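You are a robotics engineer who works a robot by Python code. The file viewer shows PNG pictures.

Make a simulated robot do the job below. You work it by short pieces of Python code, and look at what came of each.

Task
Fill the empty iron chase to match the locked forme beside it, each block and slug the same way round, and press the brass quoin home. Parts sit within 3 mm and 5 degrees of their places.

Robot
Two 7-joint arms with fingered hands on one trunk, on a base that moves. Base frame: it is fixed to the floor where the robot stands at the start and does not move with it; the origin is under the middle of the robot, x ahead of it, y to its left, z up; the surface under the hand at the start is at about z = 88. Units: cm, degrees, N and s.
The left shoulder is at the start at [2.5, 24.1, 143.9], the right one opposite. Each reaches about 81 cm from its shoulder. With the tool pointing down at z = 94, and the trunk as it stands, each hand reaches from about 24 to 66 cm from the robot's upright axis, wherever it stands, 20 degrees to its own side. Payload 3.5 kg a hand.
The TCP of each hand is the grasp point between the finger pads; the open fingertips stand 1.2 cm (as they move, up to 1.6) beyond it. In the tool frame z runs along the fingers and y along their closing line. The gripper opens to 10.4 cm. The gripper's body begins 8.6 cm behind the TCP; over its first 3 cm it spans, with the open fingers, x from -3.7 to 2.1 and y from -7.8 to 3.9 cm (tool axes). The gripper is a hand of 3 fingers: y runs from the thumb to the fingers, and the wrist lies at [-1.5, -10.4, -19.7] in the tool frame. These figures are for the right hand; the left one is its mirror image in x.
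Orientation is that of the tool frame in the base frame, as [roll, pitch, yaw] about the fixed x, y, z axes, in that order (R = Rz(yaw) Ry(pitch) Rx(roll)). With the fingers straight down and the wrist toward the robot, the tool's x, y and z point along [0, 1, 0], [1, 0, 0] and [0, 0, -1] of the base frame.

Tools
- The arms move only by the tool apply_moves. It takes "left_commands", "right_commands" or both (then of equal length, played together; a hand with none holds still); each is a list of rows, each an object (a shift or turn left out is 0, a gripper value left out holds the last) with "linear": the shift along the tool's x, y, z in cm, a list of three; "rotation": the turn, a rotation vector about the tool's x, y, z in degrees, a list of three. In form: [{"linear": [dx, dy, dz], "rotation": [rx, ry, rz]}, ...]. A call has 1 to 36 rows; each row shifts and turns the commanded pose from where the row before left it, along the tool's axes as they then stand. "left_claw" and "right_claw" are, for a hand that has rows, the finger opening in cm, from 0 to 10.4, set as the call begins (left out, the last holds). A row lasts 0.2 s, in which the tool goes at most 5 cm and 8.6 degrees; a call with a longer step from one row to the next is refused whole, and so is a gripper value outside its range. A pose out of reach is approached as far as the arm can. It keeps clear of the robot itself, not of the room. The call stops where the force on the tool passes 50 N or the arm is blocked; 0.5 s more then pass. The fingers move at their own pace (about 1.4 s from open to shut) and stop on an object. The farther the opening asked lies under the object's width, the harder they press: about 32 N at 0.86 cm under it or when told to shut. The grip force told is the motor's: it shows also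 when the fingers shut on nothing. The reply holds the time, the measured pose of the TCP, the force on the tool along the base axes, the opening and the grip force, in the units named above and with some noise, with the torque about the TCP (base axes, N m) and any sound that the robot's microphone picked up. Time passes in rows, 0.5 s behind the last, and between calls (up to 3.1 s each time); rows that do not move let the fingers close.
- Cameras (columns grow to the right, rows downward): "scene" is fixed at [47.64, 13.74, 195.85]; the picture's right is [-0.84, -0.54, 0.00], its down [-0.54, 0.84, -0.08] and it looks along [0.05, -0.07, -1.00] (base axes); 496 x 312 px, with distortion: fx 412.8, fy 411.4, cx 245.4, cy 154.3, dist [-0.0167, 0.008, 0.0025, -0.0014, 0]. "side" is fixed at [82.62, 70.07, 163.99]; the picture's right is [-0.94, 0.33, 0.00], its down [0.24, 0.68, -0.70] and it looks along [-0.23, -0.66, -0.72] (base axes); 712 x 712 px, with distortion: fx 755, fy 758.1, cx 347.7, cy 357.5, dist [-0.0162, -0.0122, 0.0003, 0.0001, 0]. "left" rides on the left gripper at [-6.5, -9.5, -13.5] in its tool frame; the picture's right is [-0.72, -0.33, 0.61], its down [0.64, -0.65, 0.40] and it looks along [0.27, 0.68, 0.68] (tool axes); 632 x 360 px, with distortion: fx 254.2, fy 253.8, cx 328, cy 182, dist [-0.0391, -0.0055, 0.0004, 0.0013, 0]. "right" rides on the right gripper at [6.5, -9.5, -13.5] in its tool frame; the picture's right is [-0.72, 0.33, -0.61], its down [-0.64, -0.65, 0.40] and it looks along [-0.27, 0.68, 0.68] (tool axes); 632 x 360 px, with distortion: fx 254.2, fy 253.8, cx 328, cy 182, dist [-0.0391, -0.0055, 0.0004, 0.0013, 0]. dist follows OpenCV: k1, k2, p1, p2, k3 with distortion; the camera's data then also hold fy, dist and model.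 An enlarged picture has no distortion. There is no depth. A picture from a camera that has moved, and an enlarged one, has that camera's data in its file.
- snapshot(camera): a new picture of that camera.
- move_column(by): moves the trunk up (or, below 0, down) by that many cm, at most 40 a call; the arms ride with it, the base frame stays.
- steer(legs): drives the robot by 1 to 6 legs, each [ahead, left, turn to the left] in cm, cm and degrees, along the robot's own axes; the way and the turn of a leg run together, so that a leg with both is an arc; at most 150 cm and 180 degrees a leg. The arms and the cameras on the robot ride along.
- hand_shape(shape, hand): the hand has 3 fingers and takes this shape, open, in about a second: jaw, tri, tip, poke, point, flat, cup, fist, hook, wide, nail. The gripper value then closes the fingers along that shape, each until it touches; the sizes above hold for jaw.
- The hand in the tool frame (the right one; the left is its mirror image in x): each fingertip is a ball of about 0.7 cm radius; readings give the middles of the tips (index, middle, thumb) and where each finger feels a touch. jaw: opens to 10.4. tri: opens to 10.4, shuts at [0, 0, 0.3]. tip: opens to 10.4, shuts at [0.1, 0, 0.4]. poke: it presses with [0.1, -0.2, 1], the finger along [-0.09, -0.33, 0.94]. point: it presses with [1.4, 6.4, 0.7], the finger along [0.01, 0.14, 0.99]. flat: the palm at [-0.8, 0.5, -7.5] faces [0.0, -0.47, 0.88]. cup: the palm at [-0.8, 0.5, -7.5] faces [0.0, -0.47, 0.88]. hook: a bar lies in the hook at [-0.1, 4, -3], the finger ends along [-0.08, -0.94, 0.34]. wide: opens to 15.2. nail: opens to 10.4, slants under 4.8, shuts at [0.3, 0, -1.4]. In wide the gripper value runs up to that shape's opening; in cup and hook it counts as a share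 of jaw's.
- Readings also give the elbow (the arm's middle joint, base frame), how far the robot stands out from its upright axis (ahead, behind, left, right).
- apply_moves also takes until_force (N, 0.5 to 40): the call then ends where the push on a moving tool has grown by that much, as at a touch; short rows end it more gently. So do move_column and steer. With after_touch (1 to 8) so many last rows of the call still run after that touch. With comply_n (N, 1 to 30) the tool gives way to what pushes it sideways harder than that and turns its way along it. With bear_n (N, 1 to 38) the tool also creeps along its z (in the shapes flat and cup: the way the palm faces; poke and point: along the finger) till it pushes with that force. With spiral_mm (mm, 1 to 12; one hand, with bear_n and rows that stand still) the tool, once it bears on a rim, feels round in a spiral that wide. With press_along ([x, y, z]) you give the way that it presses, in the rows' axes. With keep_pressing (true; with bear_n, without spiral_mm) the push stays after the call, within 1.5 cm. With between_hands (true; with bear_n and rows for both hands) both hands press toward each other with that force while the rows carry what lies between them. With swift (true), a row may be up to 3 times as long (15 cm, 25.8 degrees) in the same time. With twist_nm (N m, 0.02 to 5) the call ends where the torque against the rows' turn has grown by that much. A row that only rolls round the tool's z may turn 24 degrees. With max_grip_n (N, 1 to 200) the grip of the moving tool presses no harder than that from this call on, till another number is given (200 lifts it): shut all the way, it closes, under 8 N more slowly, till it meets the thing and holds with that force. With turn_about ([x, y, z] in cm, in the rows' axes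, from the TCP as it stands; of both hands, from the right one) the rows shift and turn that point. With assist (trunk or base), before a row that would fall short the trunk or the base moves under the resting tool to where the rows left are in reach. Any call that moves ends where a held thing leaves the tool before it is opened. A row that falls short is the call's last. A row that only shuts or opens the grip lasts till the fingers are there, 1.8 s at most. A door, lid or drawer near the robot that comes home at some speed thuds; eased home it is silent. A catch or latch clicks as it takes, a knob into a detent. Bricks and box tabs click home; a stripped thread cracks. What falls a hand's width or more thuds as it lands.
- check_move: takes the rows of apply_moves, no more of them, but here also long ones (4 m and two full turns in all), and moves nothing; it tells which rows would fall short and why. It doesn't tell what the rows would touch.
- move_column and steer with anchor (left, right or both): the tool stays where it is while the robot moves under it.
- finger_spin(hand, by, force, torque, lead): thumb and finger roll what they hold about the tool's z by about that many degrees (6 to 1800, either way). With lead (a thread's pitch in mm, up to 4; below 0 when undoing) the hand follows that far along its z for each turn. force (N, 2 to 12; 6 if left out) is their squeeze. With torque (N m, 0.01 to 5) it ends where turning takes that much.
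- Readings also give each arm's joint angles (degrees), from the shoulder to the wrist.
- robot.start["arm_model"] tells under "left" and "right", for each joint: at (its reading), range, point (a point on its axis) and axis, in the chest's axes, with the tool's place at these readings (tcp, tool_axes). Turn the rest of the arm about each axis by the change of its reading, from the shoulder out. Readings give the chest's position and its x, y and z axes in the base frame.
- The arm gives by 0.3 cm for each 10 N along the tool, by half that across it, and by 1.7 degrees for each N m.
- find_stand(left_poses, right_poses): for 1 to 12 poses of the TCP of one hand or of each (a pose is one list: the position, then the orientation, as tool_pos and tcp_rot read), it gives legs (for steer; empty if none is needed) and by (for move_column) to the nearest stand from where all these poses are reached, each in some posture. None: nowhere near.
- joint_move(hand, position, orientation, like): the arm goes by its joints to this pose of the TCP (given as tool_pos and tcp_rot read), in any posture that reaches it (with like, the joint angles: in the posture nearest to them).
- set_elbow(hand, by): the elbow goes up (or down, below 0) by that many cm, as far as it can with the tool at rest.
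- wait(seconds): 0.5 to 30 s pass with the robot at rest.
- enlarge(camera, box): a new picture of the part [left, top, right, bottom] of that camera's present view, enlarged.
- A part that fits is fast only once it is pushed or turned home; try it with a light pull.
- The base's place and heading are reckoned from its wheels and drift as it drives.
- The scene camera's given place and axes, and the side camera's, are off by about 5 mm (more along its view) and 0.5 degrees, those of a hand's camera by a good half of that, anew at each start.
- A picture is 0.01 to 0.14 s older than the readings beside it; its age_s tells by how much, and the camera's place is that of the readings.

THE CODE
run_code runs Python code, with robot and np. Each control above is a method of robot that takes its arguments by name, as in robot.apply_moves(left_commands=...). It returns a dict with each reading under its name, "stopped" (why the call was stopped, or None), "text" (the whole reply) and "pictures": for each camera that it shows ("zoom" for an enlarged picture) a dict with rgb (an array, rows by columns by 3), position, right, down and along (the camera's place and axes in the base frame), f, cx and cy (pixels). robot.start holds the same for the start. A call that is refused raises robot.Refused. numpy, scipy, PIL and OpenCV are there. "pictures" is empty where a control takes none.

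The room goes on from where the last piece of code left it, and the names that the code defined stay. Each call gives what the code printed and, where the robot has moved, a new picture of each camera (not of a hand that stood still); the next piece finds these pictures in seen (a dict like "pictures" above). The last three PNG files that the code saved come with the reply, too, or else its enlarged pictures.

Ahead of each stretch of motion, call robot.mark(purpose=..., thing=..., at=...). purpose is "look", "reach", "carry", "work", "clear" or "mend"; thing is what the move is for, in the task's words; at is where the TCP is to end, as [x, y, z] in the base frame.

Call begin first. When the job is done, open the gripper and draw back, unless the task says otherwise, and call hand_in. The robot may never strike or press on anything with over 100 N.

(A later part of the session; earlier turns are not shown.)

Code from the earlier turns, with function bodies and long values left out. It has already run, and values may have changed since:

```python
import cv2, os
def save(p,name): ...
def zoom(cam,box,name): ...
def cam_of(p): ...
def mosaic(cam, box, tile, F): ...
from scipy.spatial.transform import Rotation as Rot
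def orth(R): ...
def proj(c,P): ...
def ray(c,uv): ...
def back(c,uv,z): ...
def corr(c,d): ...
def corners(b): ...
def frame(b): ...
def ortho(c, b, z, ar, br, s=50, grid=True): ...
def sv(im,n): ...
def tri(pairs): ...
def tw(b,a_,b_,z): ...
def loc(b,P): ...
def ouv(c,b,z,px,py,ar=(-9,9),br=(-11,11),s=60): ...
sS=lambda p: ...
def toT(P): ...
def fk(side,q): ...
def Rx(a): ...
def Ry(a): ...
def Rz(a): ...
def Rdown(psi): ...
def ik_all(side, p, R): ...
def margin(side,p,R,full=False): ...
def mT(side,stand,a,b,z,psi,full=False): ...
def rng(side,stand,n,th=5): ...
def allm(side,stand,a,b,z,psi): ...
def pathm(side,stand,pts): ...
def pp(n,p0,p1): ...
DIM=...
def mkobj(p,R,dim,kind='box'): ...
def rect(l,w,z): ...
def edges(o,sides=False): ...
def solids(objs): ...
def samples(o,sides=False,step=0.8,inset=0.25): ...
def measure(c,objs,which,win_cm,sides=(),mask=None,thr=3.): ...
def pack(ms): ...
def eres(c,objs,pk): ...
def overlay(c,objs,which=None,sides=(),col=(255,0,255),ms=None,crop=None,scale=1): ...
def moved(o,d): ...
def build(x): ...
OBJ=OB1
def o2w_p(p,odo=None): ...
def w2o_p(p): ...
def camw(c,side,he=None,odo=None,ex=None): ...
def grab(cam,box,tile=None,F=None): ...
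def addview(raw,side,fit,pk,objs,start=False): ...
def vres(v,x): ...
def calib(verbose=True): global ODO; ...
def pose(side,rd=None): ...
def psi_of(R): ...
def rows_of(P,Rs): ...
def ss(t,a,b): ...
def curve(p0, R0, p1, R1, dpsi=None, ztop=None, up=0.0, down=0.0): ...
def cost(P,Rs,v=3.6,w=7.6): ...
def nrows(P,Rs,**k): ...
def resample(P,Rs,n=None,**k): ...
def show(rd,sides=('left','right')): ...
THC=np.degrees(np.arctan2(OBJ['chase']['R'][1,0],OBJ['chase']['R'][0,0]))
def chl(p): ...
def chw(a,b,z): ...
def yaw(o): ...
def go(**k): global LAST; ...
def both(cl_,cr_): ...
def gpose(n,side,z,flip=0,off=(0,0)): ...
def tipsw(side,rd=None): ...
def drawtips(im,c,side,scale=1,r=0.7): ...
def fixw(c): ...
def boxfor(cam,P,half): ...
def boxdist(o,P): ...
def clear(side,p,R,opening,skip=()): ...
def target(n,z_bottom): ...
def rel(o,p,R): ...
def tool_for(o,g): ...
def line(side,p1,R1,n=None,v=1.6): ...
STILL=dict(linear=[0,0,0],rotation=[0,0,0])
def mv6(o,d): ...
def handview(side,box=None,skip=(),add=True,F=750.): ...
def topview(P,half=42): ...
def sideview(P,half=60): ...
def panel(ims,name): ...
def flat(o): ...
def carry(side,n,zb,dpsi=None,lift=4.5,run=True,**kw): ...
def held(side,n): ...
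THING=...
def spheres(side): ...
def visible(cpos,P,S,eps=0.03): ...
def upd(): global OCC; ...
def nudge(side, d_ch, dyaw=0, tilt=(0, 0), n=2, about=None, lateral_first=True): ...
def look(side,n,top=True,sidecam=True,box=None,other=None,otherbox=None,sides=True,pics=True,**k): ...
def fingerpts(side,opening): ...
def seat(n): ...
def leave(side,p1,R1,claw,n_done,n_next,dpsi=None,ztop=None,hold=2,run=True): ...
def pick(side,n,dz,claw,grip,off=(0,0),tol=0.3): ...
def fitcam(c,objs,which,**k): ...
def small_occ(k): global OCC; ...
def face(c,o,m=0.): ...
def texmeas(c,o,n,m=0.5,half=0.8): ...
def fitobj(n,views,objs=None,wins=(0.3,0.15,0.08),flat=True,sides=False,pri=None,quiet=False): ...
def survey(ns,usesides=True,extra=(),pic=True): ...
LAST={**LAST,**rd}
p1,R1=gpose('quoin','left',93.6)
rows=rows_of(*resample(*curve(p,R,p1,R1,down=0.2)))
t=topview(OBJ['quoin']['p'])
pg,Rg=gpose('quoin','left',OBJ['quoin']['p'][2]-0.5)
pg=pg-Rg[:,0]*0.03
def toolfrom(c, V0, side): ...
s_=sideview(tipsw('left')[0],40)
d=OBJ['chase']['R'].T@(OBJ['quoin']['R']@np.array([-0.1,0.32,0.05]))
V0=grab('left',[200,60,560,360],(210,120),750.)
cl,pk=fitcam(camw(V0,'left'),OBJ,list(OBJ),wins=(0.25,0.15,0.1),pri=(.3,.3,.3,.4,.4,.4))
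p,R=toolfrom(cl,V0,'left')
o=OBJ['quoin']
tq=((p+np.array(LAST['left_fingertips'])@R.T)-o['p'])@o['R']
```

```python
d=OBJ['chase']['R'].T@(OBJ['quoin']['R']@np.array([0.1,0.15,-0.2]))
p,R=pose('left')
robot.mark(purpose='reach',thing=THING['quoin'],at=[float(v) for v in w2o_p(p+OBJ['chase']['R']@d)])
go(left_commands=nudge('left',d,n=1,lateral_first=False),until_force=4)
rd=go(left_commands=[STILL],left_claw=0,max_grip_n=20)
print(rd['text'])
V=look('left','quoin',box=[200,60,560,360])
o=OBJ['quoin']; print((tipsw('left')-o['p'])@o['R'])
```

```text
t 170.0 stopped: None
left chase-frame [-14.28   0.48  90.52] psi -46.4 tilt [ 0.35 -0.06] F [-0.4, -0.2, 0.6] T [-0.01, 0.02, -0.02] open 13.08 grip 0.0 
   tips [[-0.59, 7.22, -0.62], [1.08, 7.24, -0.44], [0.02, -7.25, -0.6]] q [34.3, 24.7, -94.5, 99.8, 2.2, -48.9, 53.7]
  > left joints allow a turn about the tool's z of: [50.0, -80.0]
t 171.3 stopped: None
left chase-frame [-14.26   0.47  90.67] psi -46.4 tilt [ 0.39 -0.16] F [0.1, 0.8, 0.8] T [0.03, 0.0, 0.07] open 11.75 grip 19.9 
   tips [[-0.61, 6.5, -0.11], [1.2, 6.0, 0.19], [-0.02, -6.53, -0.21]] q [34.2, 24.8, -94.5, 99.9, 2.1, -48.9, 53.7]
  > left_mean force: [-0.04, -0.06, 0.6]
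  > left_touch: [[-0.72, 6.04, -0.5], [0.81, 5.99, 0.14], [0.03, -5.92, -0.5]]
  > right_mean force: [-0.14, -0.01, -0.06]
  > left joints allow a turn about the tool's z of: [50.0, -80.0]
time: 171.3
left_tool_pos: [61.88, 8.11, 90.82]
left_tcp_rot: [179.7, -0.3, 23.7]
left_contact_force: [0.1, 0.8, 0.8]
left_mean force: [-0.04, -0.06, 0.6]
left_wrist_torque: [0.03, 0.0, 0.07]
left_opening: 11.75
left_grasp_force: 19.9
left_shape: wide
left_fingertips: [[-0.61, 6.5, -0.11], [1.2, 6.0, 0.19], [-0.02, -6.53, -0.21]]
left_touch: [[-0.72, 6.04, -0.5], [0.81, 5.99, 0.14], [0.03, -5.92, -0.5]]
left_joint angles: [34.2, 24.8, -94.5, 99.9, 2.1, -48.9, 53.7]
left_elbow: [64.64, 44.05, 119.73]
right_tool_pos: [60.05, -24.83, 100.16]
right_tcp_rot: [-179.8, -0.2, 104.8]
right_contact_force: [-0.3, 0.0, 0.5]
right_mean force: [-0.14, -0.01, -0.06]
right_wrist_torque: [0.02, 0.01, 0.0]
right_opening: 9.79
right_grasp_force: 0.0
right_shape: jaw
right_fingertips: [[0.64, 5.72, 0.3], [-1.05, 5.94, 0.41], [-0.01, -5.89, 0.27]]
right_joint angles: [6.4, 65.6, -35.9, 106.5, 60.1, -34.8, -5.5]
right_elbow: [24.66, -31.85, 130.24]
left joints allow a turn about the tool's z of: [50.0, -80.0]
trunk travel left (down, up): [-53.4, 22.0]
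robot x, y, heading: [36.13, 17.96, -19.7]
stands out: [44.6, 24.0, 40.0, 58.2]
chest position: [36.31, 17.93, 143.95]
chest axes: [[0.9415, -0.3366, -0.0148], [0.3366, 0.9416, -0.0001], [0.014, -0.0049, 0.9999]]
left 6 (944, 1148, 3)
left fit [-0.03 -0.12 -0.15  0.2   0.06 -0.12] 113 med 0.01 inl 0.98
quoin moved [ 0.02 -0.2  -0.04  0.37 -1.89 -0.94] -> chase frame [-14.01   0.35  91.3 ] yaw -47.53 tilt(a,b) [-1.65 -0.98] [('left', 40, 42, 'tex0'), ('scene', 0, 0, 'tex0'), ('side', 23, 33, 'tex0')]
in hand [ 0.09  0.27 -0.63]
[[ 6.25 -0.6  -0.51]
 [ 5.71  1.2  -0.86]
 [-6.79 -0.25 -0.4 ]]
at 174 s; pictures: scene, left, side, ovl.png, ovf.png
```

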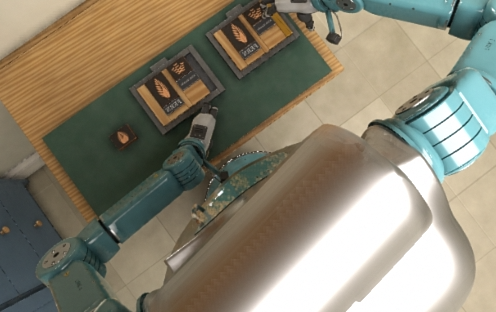

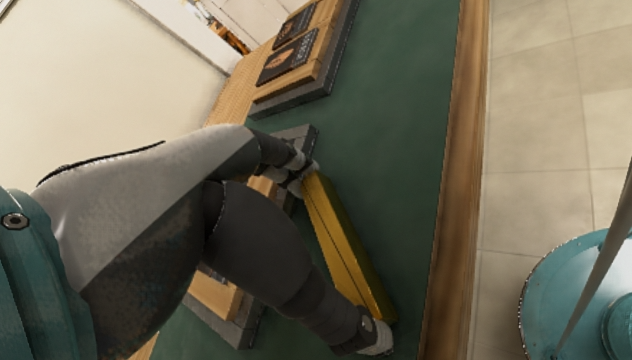

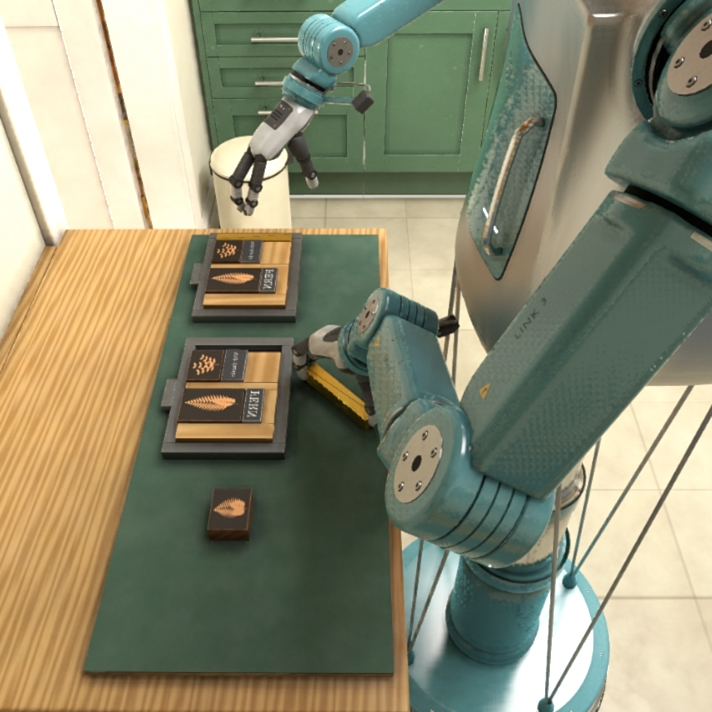

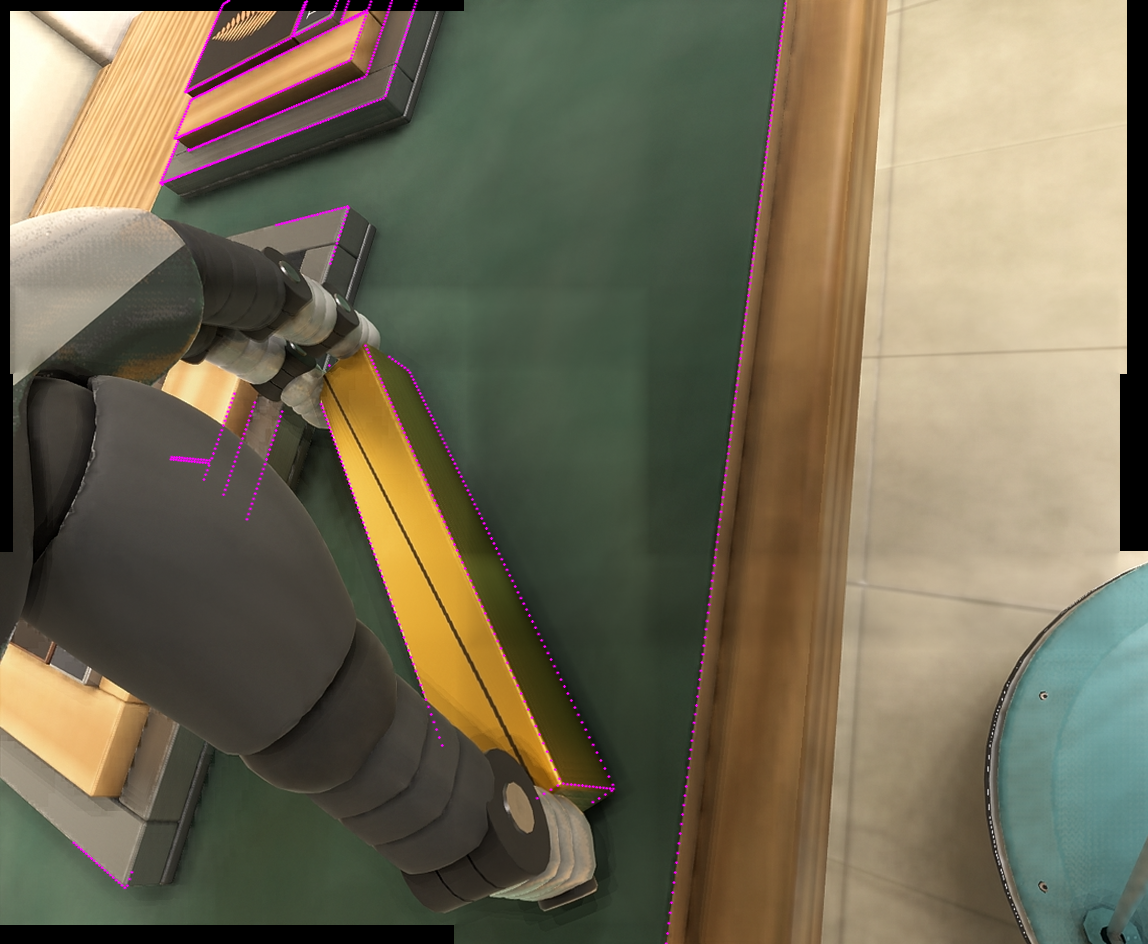

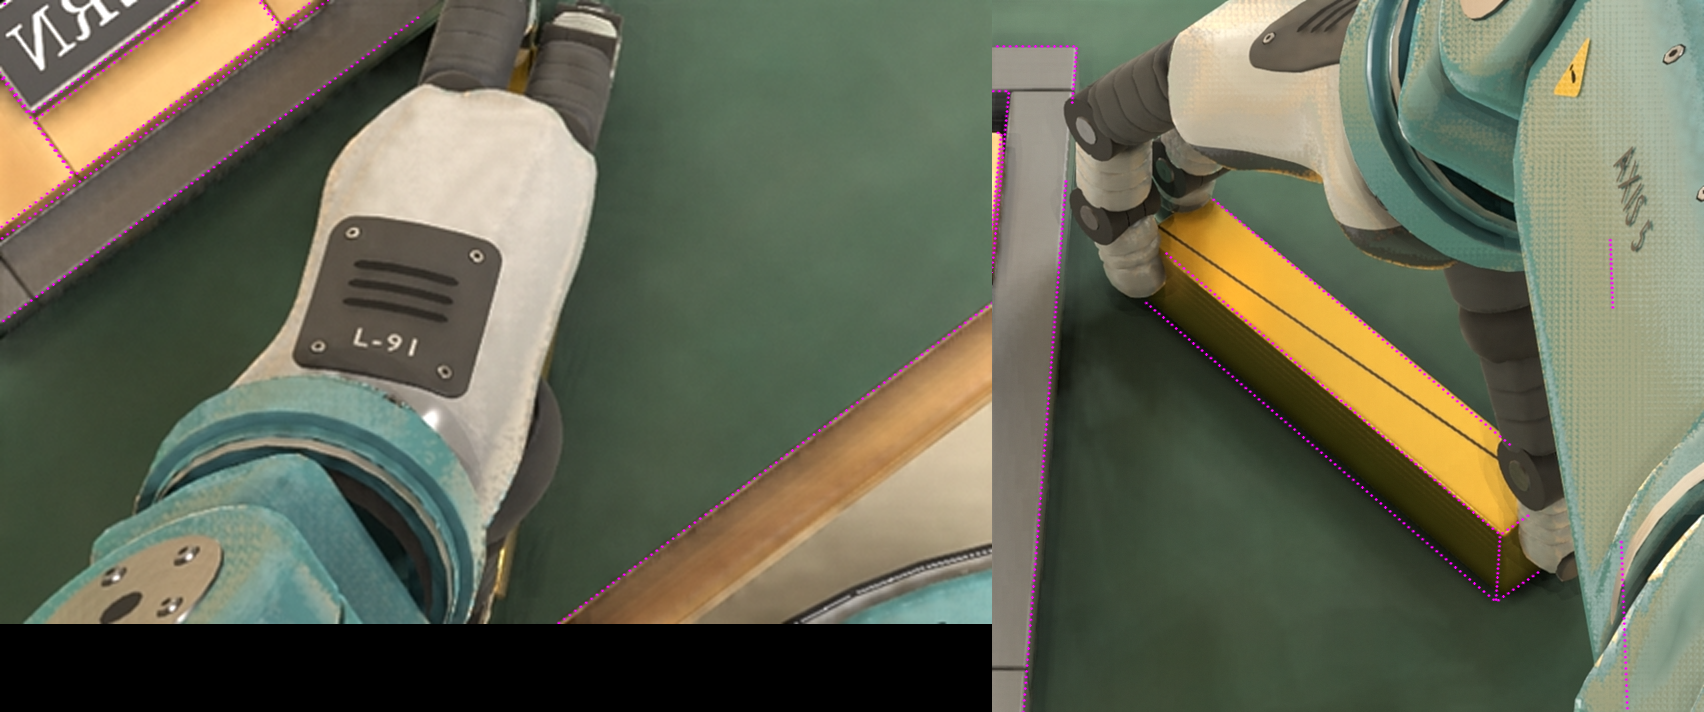

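```python
o=OBJ['quoin']; 
q0=mkobj(np.array([61.71,8.2,91.34]),Rot.from_euler('z',THC-46.5,degrees=True).as_matrix(),DIM['quoin'])
OBJ['quoin']=q0
q1=fitobj('quoin',[V[0],V[2]],flat=True,sides=True)
OBJ['quoin']=q1
print(DIM)
for n in ['sprig','thanks','square']:
    o=OBJ[n]; c=[chl(o['p']+o['R']@np.array([sx*o['dim'][0]/2,sy*o['dim'][1]/2,0]))[:2] for sx in(-1,1) for sy in(-1,1)]
    print(n,np.round(c,2).tolist())
r=robot.enlarge(camera='left',box=[270,130,350,210]); a=r['pictures']['zoom']['rgb']
r=robot.enlarge(camera='side',box=[280,335,340,395]); b=r['pictures']['zoom']['rgb']
r=robot.enlarge(camera='left',box=[330,280,410,360]); c=r['pictures']['zoom']['rgb']
panel([a,b,c],'z.png')
```

```text
quoin moved [ 0.01 -0.17 -0.    0.   -0.   -0.8 ] -> chase frame [-14.04   0.38  91.34] yaw -47.30 tilt(a,b) [-0. -0.] [('left', 39, 42, 'tex0'), ('side', 27, 42, 'tex0')]
{'wide': (11.9, 2.3, 2.0), 'fern': (7.9, 5.5, 2.4), 'fslug': (2.3, 5.5, 2.4), 'short': (1.5, 5.5, 2.0), 'reglet': (11.9, 1.3, 2.0), 'sprig': (4.4, 5.5, 2.4), 'thanks': (2.9, 5.5, 2.4), 'square': (4.4, 5.5, 2.0), 'quoin': (11.9, 1.9, 2.2), 'spare': (4.4, 5.5, 2.4)}
sprig [[1.61, -6.32], [1.62, -0.82], [6.01, -6.33], [6.02, -0.83]]
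thanks [[-1.55, -6.36], [-1.51, -0.86], [1.35, -6.38], [1.39, -0.88]]
square [[-6.03, -6.3], [-6.02, -0.8], [-1.63, -6.31], [-1.62, -0.81]]
at 177 s; pictures: z.png
```

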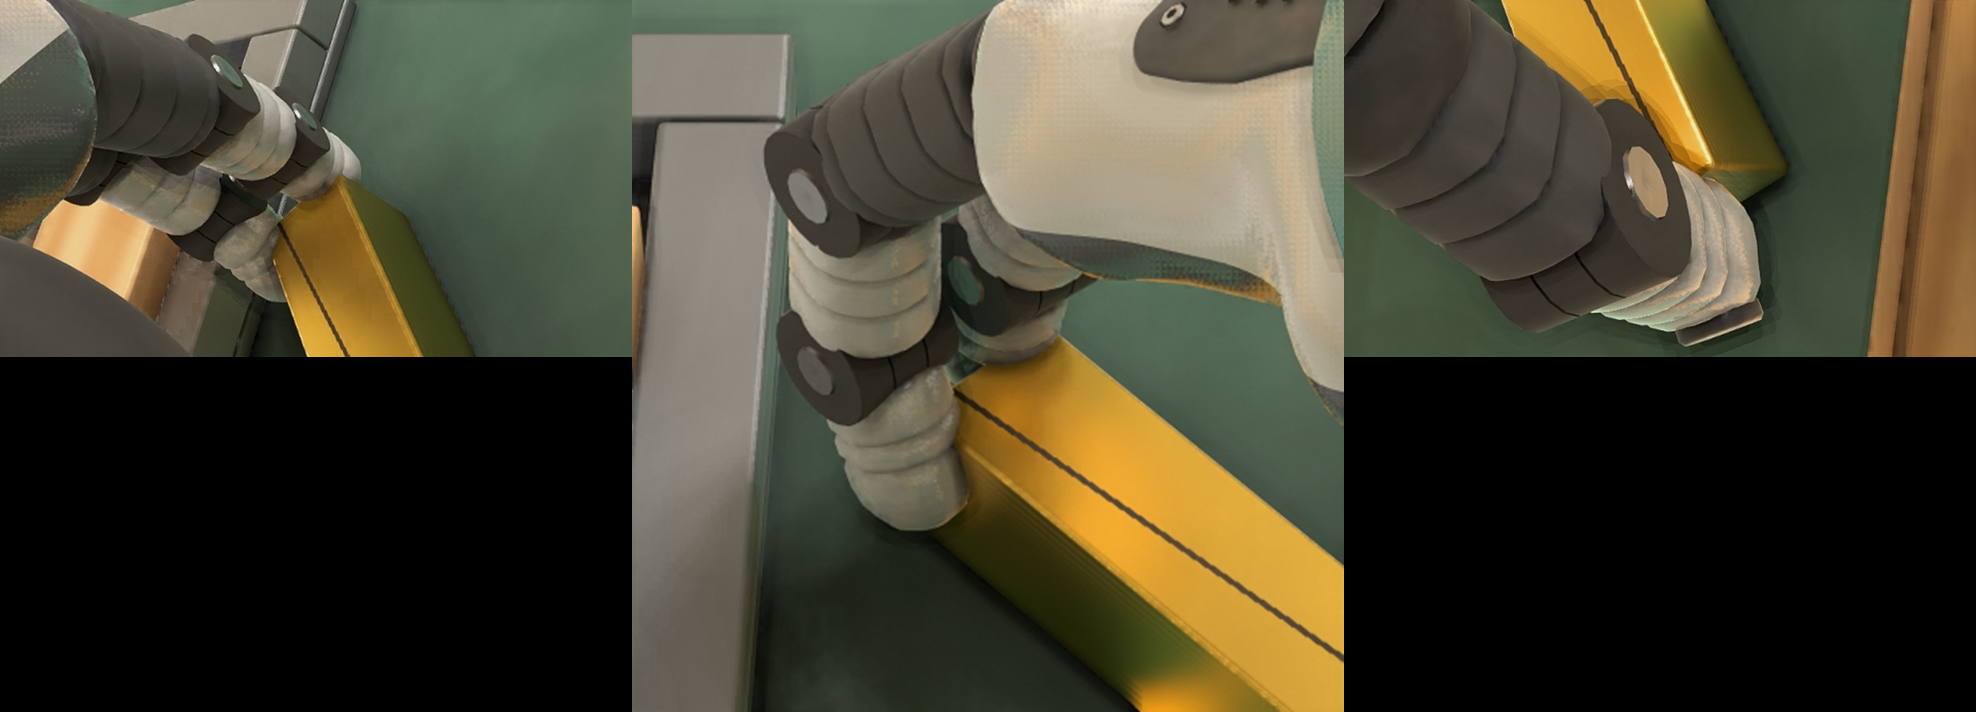

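```python
upd()
box=[200,60,560,360]
V0=grab('left',box,(210,120),750.)
cl,pk=fitcam(camw(V0,'left'),OBJ,[n for n in OBJ if n!='quoin'],wins=(0.25,0.15,0.1),pri=(.3,.3,.3,.4,.4,.4))
pt,Rt=toolfrom(cl,V0,'left'); o=OBJ['quoin']
tp=pt+np.array(LAST['left_fingertips'])@Rt.T
print('tips cam',(tp-o['p'])@o['R']); print('touch cam',(pt+np.array(LAST['left_touch'])@Rt.T-o['p'])@o['R'])
print('tips read',(tipsw('left')-o['p'])@o['R'])
sd=sideview(o['p']+o['R'][:,0]*5,28)
def circ(im,c,T,scale=1,r=0.7):
    for t in T:
        u=(proj(c,t)[0]+.5)*scale-.5; d=(t-c['pos'])@c['R'][2]
        cv2.circle(im,(int(u[0]*8),int(u[1]*8)),int(8*r*c['f']/d*scale),(0,255,0),1,cv2.LINE_AA,3)
    return im
sv(circ(overlay(cl,OBJ,sides=['quoin']),cl,tp),'ovl.png')
sv(circ(overlay(sd,OBJ,sides=['quoin']),sd,tp),'ovf.png')
```

```text
left 6 (944, 1148, 3)
left fit [ 0.02 -0.08  0.05  0.16  0.06 -0.02] 113 med 0.011 inl 0.99
tips cam [[ 6.34 -0.61 -0.56]
 [ 5.81  1.19 -0.85]
 [-6.7  -0.24 -0.5 ]]
touch cam [[ 5.88 -0.73 -0.17]
 [ 5.81  0.8  -0.8 ]
 [-6.09 -0.19 -0.21]]
tips read [[ 6.29 -0.61 -0.53]
 [ 5.76  1.2  -0.82]
 [-6.75 -0.22 -0.49]]
at 182 s; pictures: ovl.png, ovf.png
```

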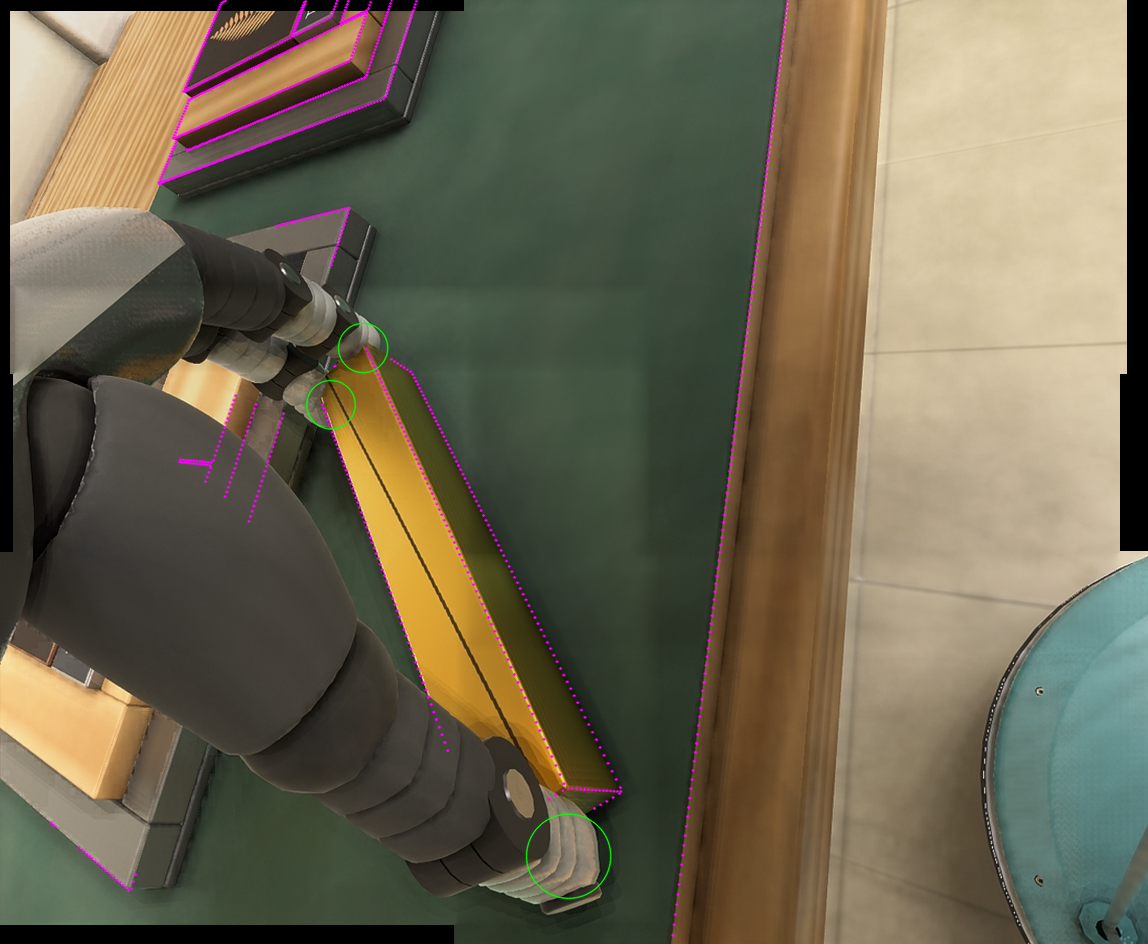

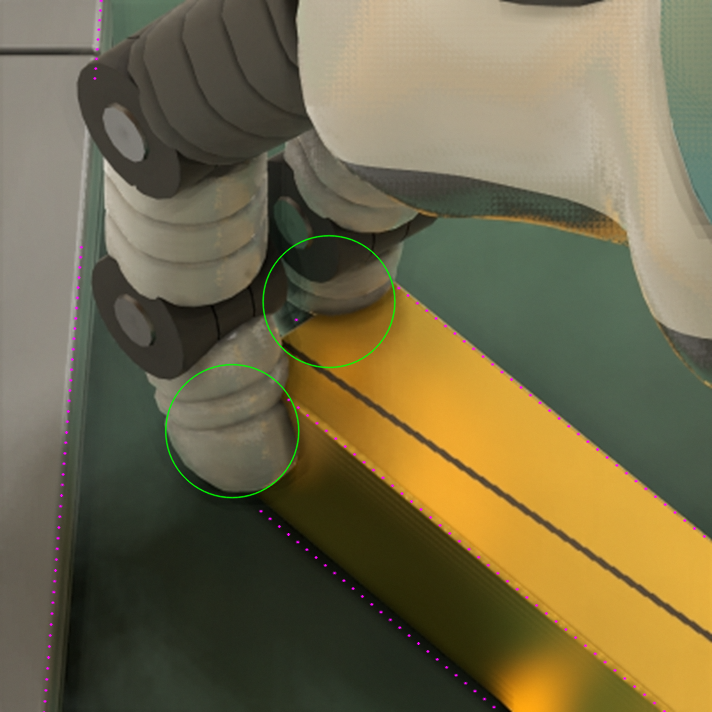

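```python
o=OBJ['quoin']; d=OBJ['chase']['R'].T@(o['R']@np.array([0.05,-0.33,0.05]))
p,R=pose('left')
robot.mark(purpose='mend',thing=THING['quoin'],at=[float(v) for v in w2o_p(p+OBJ['chase']['R']@d)])
go(left_commands=[STILL]+nudge('left',d,dyaw=-1.7,n=1,lateral_first=False),left_claw=13.0)
def qcheck(fit=True,box=[200,60,560,360]):
    upd()
    V0=grab('left',box,(210,120),750.)
    cl,pk=fitcam(camw(V0,'left'),OBJ,[n for n in OBJ if n!='quoin'],wins=(0.25,0.15,0.1),pri=(.3,.3,.3,.4,.4,.4))
    sd=sideview(OBJ['quoin']['p'])
    if fit: OBJ['quoin']=fitobj('quoin',[cl,sd],flat=True,sides=True)
    pt,Rt=toolfrom(cl,V0,'left'); o=OBJ['quoin']
    tp=pt+np.array(LAST['left_fingertips'])@Rt.T
    print('tips cam',(tp-o['p'])@o['R']); print('tips read',(tipsw('left')-o['p'])@o['R'])
    s2=sideview(o['p']+o['R'][:,0]*5,28)
    sv(circ(overlay(cl,OBJ,sides=['quoin']),cl,tp),'ovl.png')
    sv(circ(overlay(s2,OBJ,sides=['quoin']),s2,tp),'ovf.png')
qcheck()
```

```text
t 183.8 stopped: None
left chase-frame [-14.39   0.18  90.74] psi -48.1 tilt [ 0.39 -0.17] F [-0.1, -0.5, 0.3] T [-0.02, 0.02, 0.05] open 12.96 grip 0.1 
   tips [[-0.67, 7.2, -0.5], [1.16, 7.16, -0.36], [0.06, -7.27, -0.62]] q [34.9, 24.7, -95.1, 99.9, 3.1, -48.0, 52.3]
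  > left joints allow a turn about the tool's z of: [50.0, -80.0]
left 6 (944, 1148, 3)
left fit [-0.11 -0.21 -0.09  0.22  0.13 -0.12] 123 med 0.008 inl 0.98
quoin moved [-0.1  -0.08 -0.    0.   -0.   -1.1 ] -> chase frame [-14.1    0.27  91.34] yaw -48.40 tilt(a,b) [-0. -0.] [('left', 45, 50, 'tex0'), ('side', 28, 45, 'tex0')]
tips cam [[ 7.15 -0.92  0.15]
 [ 7.1   0.91  0.02]
 [-7.33 -0.29  0.22]]
tips read [[ 7.07 -0.92 -0.06]
 [ 7.02  0.91 -0.2 ]
 [-7.4  -0.26 -0.02]]
at 188 s; pictures: scene, left, side, ovl.png, ovf.png
```

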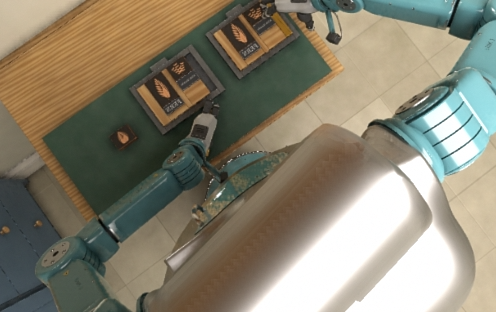

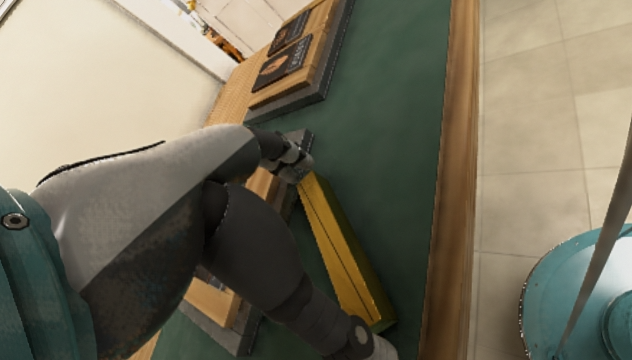

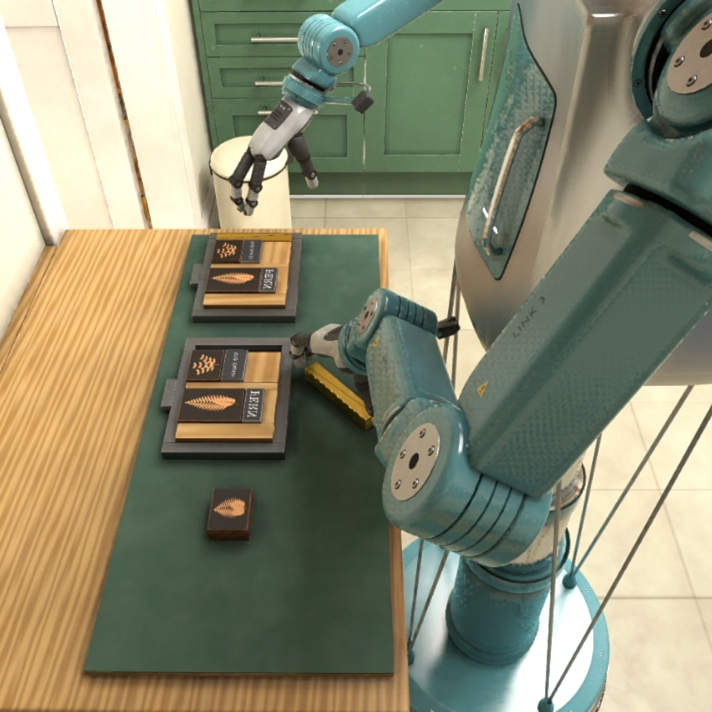

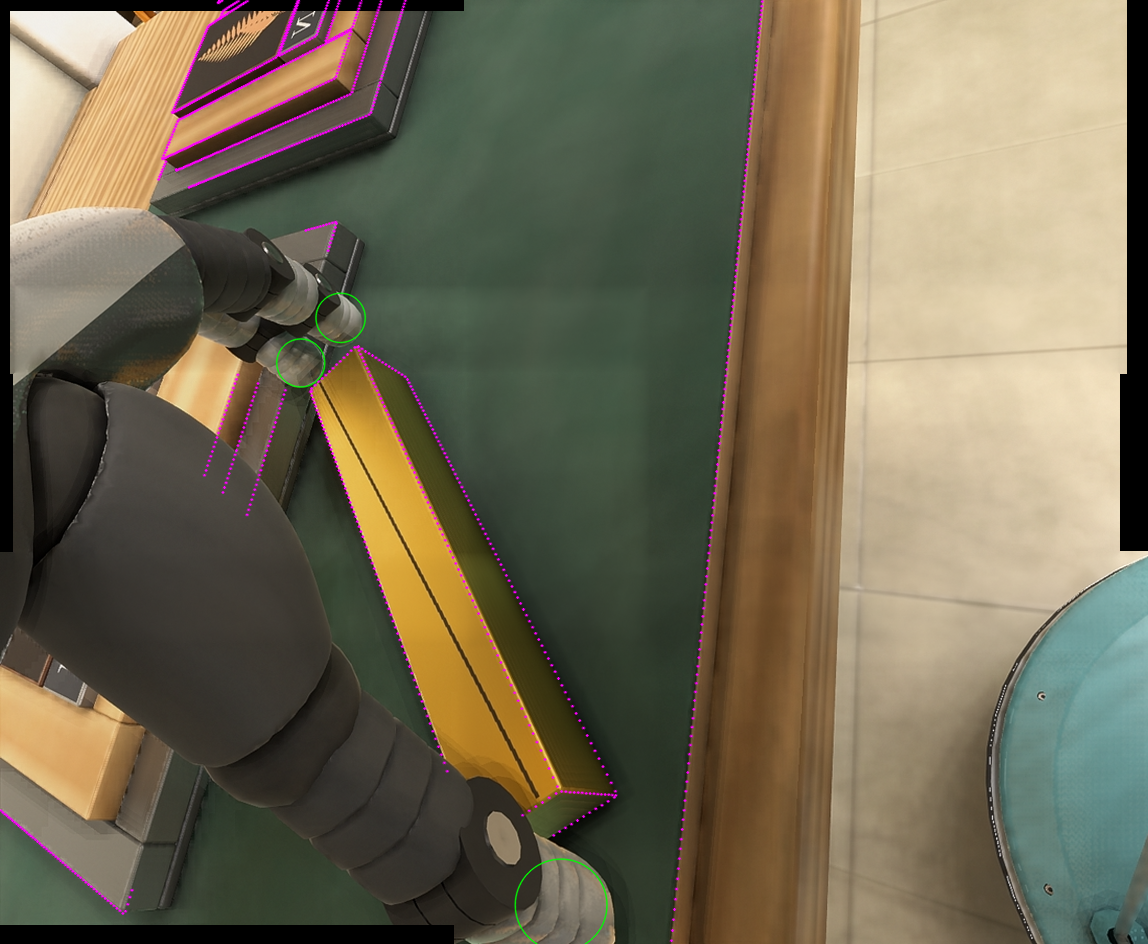

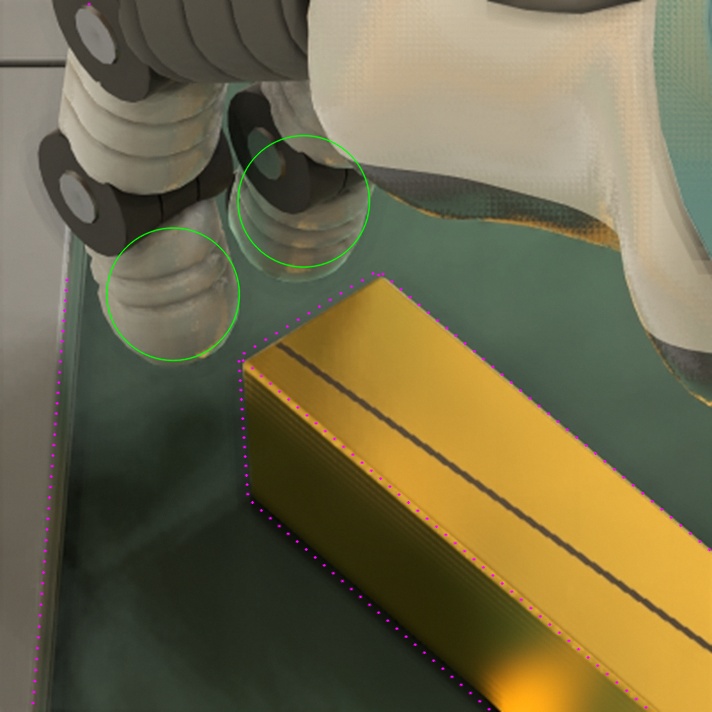

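```python
o=OBJ['quoin']; d=OBJ['chase']['R'].T@(o['R']@np.array([0.05,-0.18,0.0]))
go(left_commands=nudge('left',d,dyaw=-1.3,n=1,lateral_first=False))
print((tipsw('left')-o['p'])@o['R'])
rd=go(left_commands=[STILL],left_claw=0,max_grip_n=20)
qcheck()
```

```text
t 190.1 stopped: None
left chase-frame [-14.29   0.06  90.7 ] psi -49.5 tilt [ 0.42 -0.27] F [-0.1, 0.0, 0.1] T [0.01, 0.02, -0.01] open 12.96 grip 0.0 
   tips [[-0.67, 7.2, -0.5], [1.16, 7.16, -0.36], [0.06, -7.27, -0.62]] q [35.5, 24.5, -95.6, 99.6, 3.9, -47.2, 51.3]
  > left joints allow a turn about the tool's z of: [50.0, -80.0]
[[ 7.21 -1.09 -0.09]
 [ 7.21  0.74 -0.22]
 [-7.24 -0.08 -0.07]]
t 191.3 stopped: None
left chase-frame [-14.4    0.01  90.8 ] psi -49.5 tilt [ 0.42 -0.27] F [-0.1, -0.1, 1.6] T [0.01, 0.01, -0.02] open 11.9 grip 19.9 
   tips [[-0.57, 6.38, -0.06], [1.07, 6.27, 0.1], [-0.02, -6.66, -0.3]] q [35.6, 24.6, -95.6, 99.7, 4.0, -47.2, 51.3]
  > left_mean force: [0.32, -0.28, 0.51]
  > left_touch: [[-0.5, 5.81, -0.37], [1.07, 5.81, 0.07], [-0.03, -6.24, -0.45]]
  > right_mean force: [0.07, -0.2, 0.27]
  > left joints allow a turn about the tool's z of: [50.0, -80.0]
left 6 (944, 1148, 3)
left fit [-0.02  0.   -0.12  0.31  0.11  0.  ] 129 med 0.014 inl 0.91
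quoin moved [ 0.14 -0.27 -0.14  0.   -0.    1.14] -> chase frame [-13.88   0.07  91.2 ] yaw -47.26 tilt(a,b) [-0.   -0.01] [('left', 35, 43, 'tex0'), ('side', 24, 39, 'tex0')]
tips cam [[ 5.91 -1.15 -0.24]
 [ 5.86  0.49 -0.39]
 [-7.1  -0.15 -0.05]]
tips read [[ 6.04 -1.24 -0.3 ]
 [ 6.    0.4  -0.45]
 [-6.97 -0.18 -0.15]]
at 195 s; pictures: scene, left, side, ovl.png, ovf.png
```

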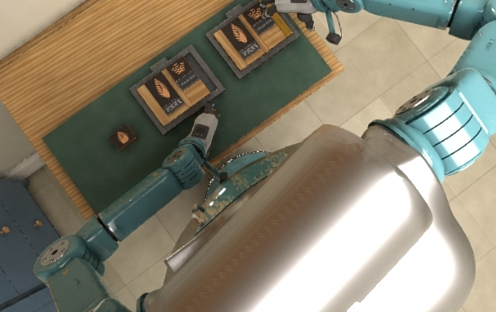

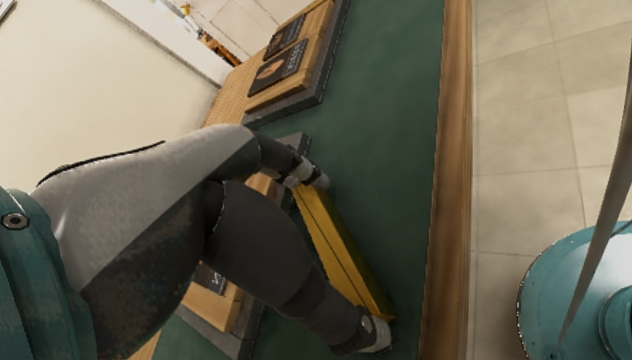

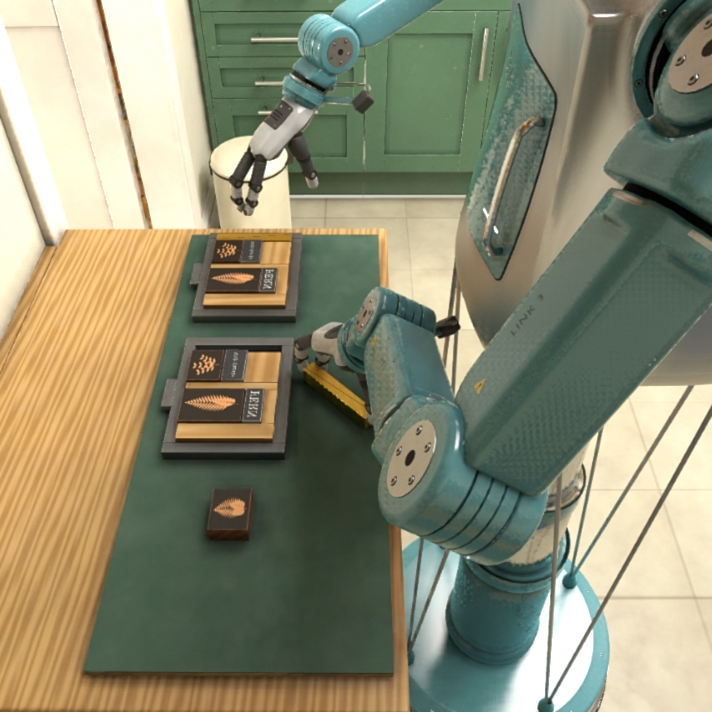

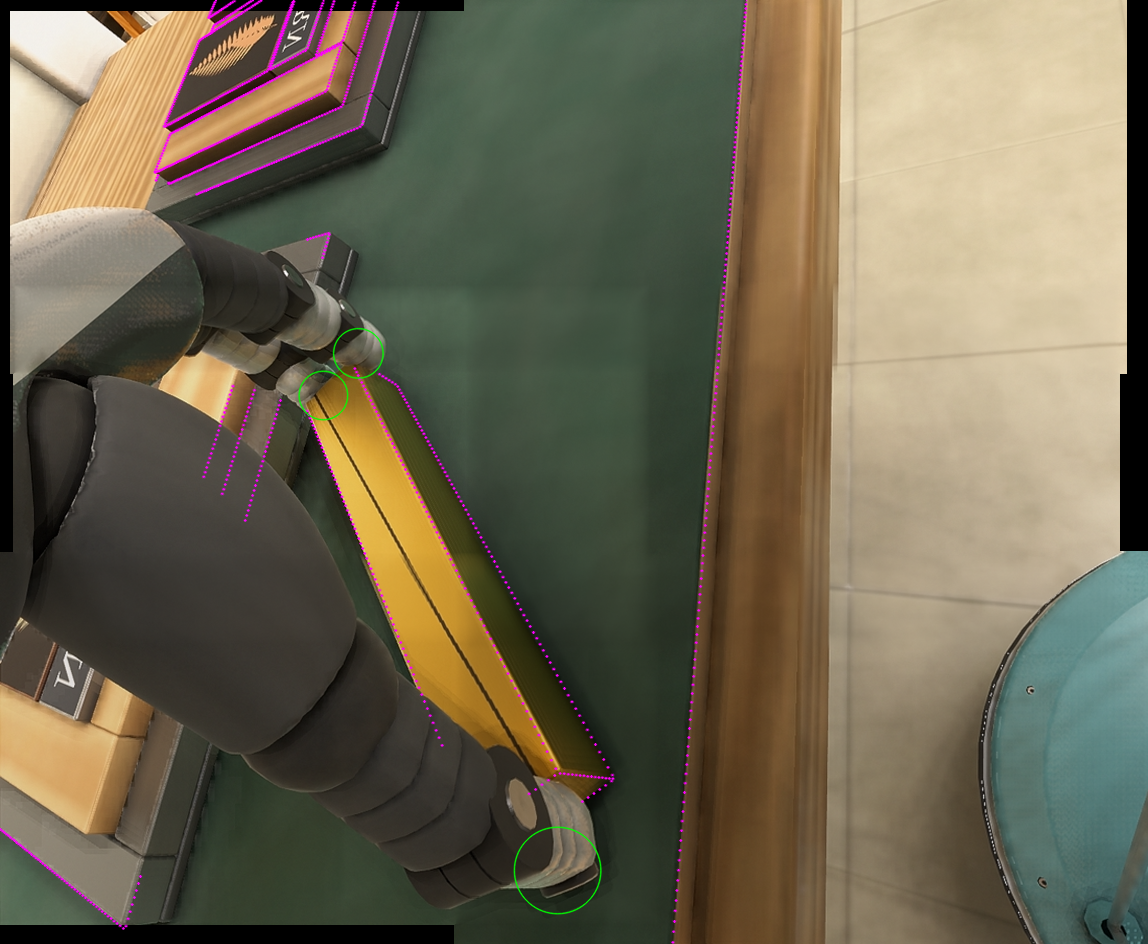

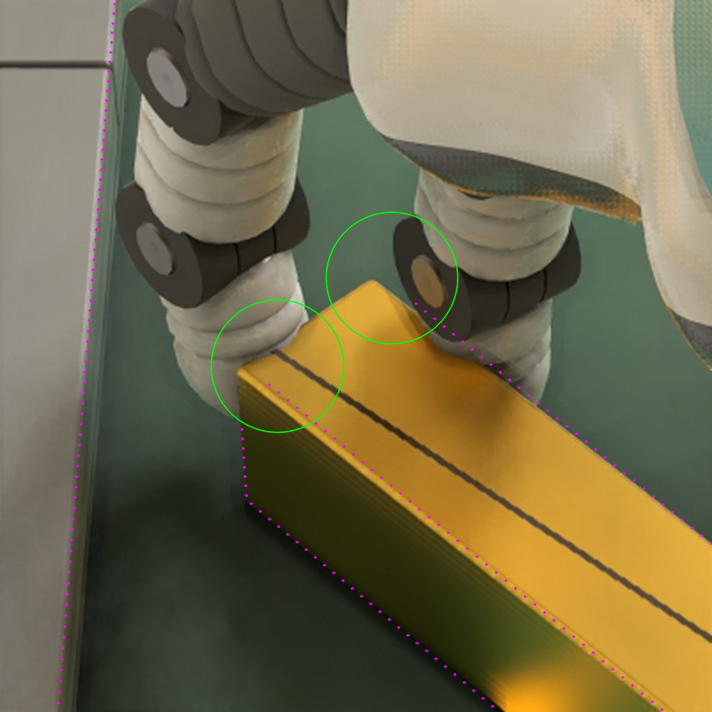

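```python
rd=robot.snapshot(camera='left'); print(rd['text'])
LAST={**LAST,**{k:v for k,v in rd.items() if k!='pictures'}}
r=robot.enlarge(camera='left',box=[270,130,370,230]); a=r['pictures']['zoom']['rgb']
r=robot.enlarge(camera='side',box=[280,335,390,445]); b=r['pictures']['zoom']['rgb']
r=robot.enlarge(camera='left',box=[330,280,410,360]); c=r['pictures']['zoom']['rgb']
panel([a,b,c],'z.png')
```

```text
taken
at 198 s; pictures: z.png
```

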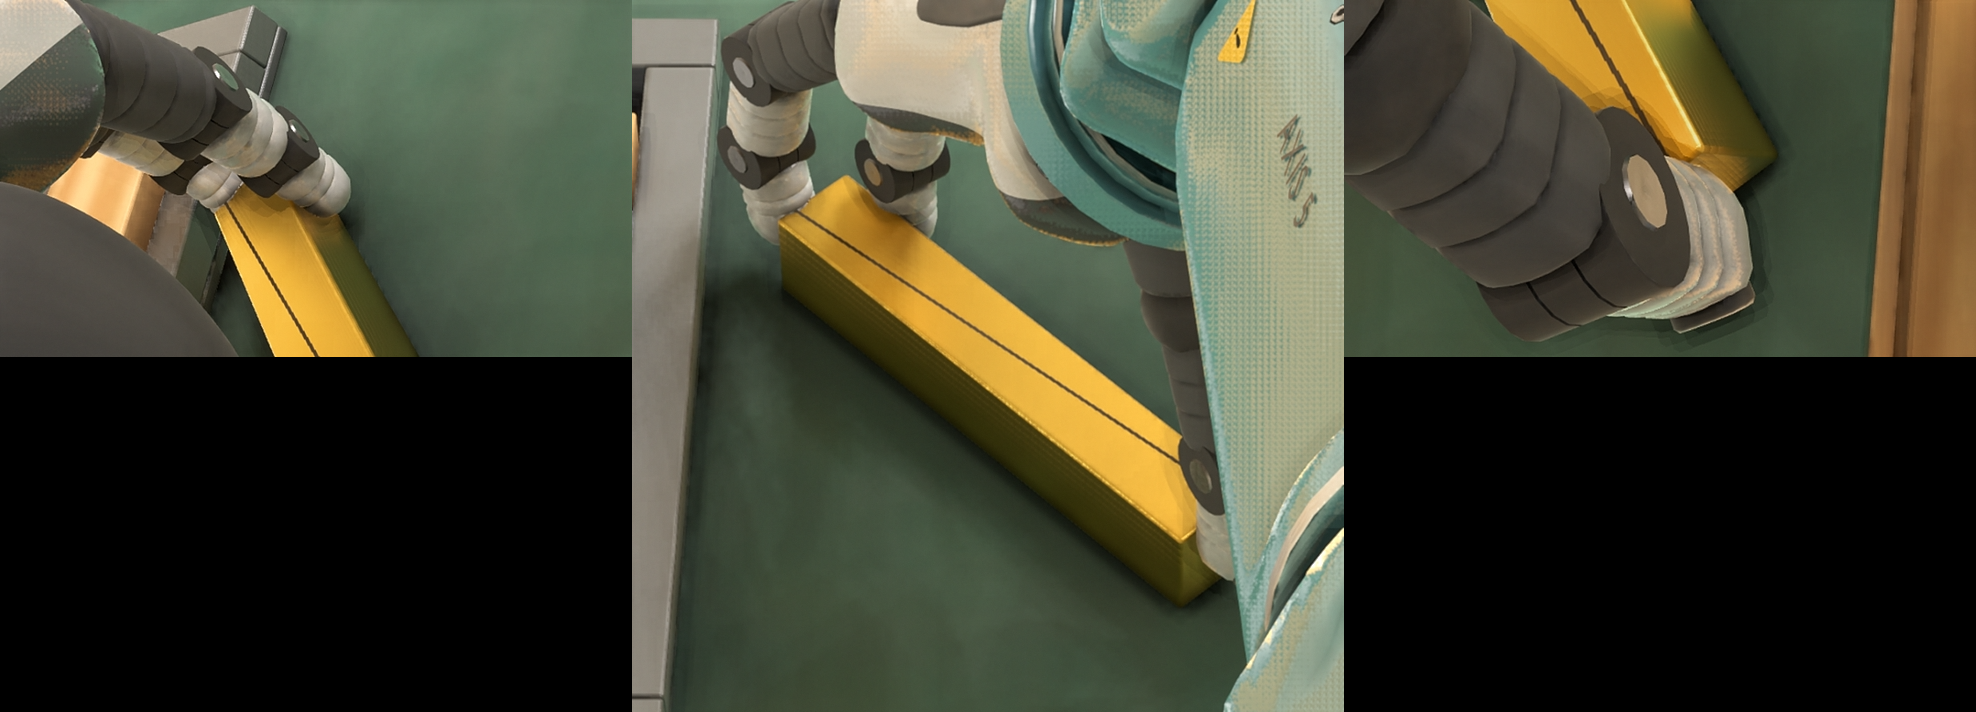

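```python
rd=robot.wait(seconds=0.5); LAST={**LAST,**rd}; show(rd,['left'])
OBJ['quoin']=mkobj(np.r_[OBJ['quoin']['p'][:2],91.34],OBJ['quoin']['R'],DIM['quoin'])
V=look('left','quoin',box=[200,60,560,360],top=False,pri=[.5,.5,.1,5,1,5],wins=(0.4,0.2,0.1,0.08))
o=OBJ['quoin']; print((tipsw('left')-o['p'])@o['R']); print((pose('left')[0]+np.array([t for t in LAST['left_touch'] if t is not None])@pose('left')[1].T-o['p'])@o['R'])
```

```text
t 200.4 stopped: None
left chase-frame [-14.49   0.07  90.68] psi -49.4 tilt [0.15 0.16] F [-2.1, 2.1, 2.5] T [0.22, 0.09, 0.02] open 10.65 grip 19.5 
   tips [[-0.66, 5.06, 0.4], [1.28, 6.58, 0.14], [0.02, -6.19, -0.07]] q [35.8, 24.5, -95.7, 99.9, 4.6, -47.7, 51.1]
  > left_mean force: [-1.54, 1.66, 3.32]
  > left_touch: [[-0.2, 5.14, 0.17], [1.21, 6.16, 0.08], [0.06, -5.73, -0.17]]
  > right_mean force: [0.07, 0.12, 0.2]
left 6 (944, 1148, 3)
left fit [-0.01 -0.04 -0.12  0.19 -0.01  0.  ] 134 med 0.012 inl 0.98
quoin moved [ 0.01  0.21 -0.02  0.69 -0.62  1.28] -> chase frame [-13.94   0.26  91.32] yaw -45.98 tilt(a,b) [-0.34 -0.87] [('left', 37, 37, 'tex0'), ('side', 25, 33, 'tex0')]
in hand [ 0.55  0.21 -0.64]
[[ 4.77 -1.51 -1.  ]
 [ 6.41  0.34 -0.75]
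 [-6.42 -0.15 -0.61]]
[[ 4.88 -1.05 -0.78]
 [ 5.98  0.3  -0.7 ]
 [-5.96 -0.14 -0.5 ]]
at 203 s; pictures: scene, side, ovl.png, ovf.png
```

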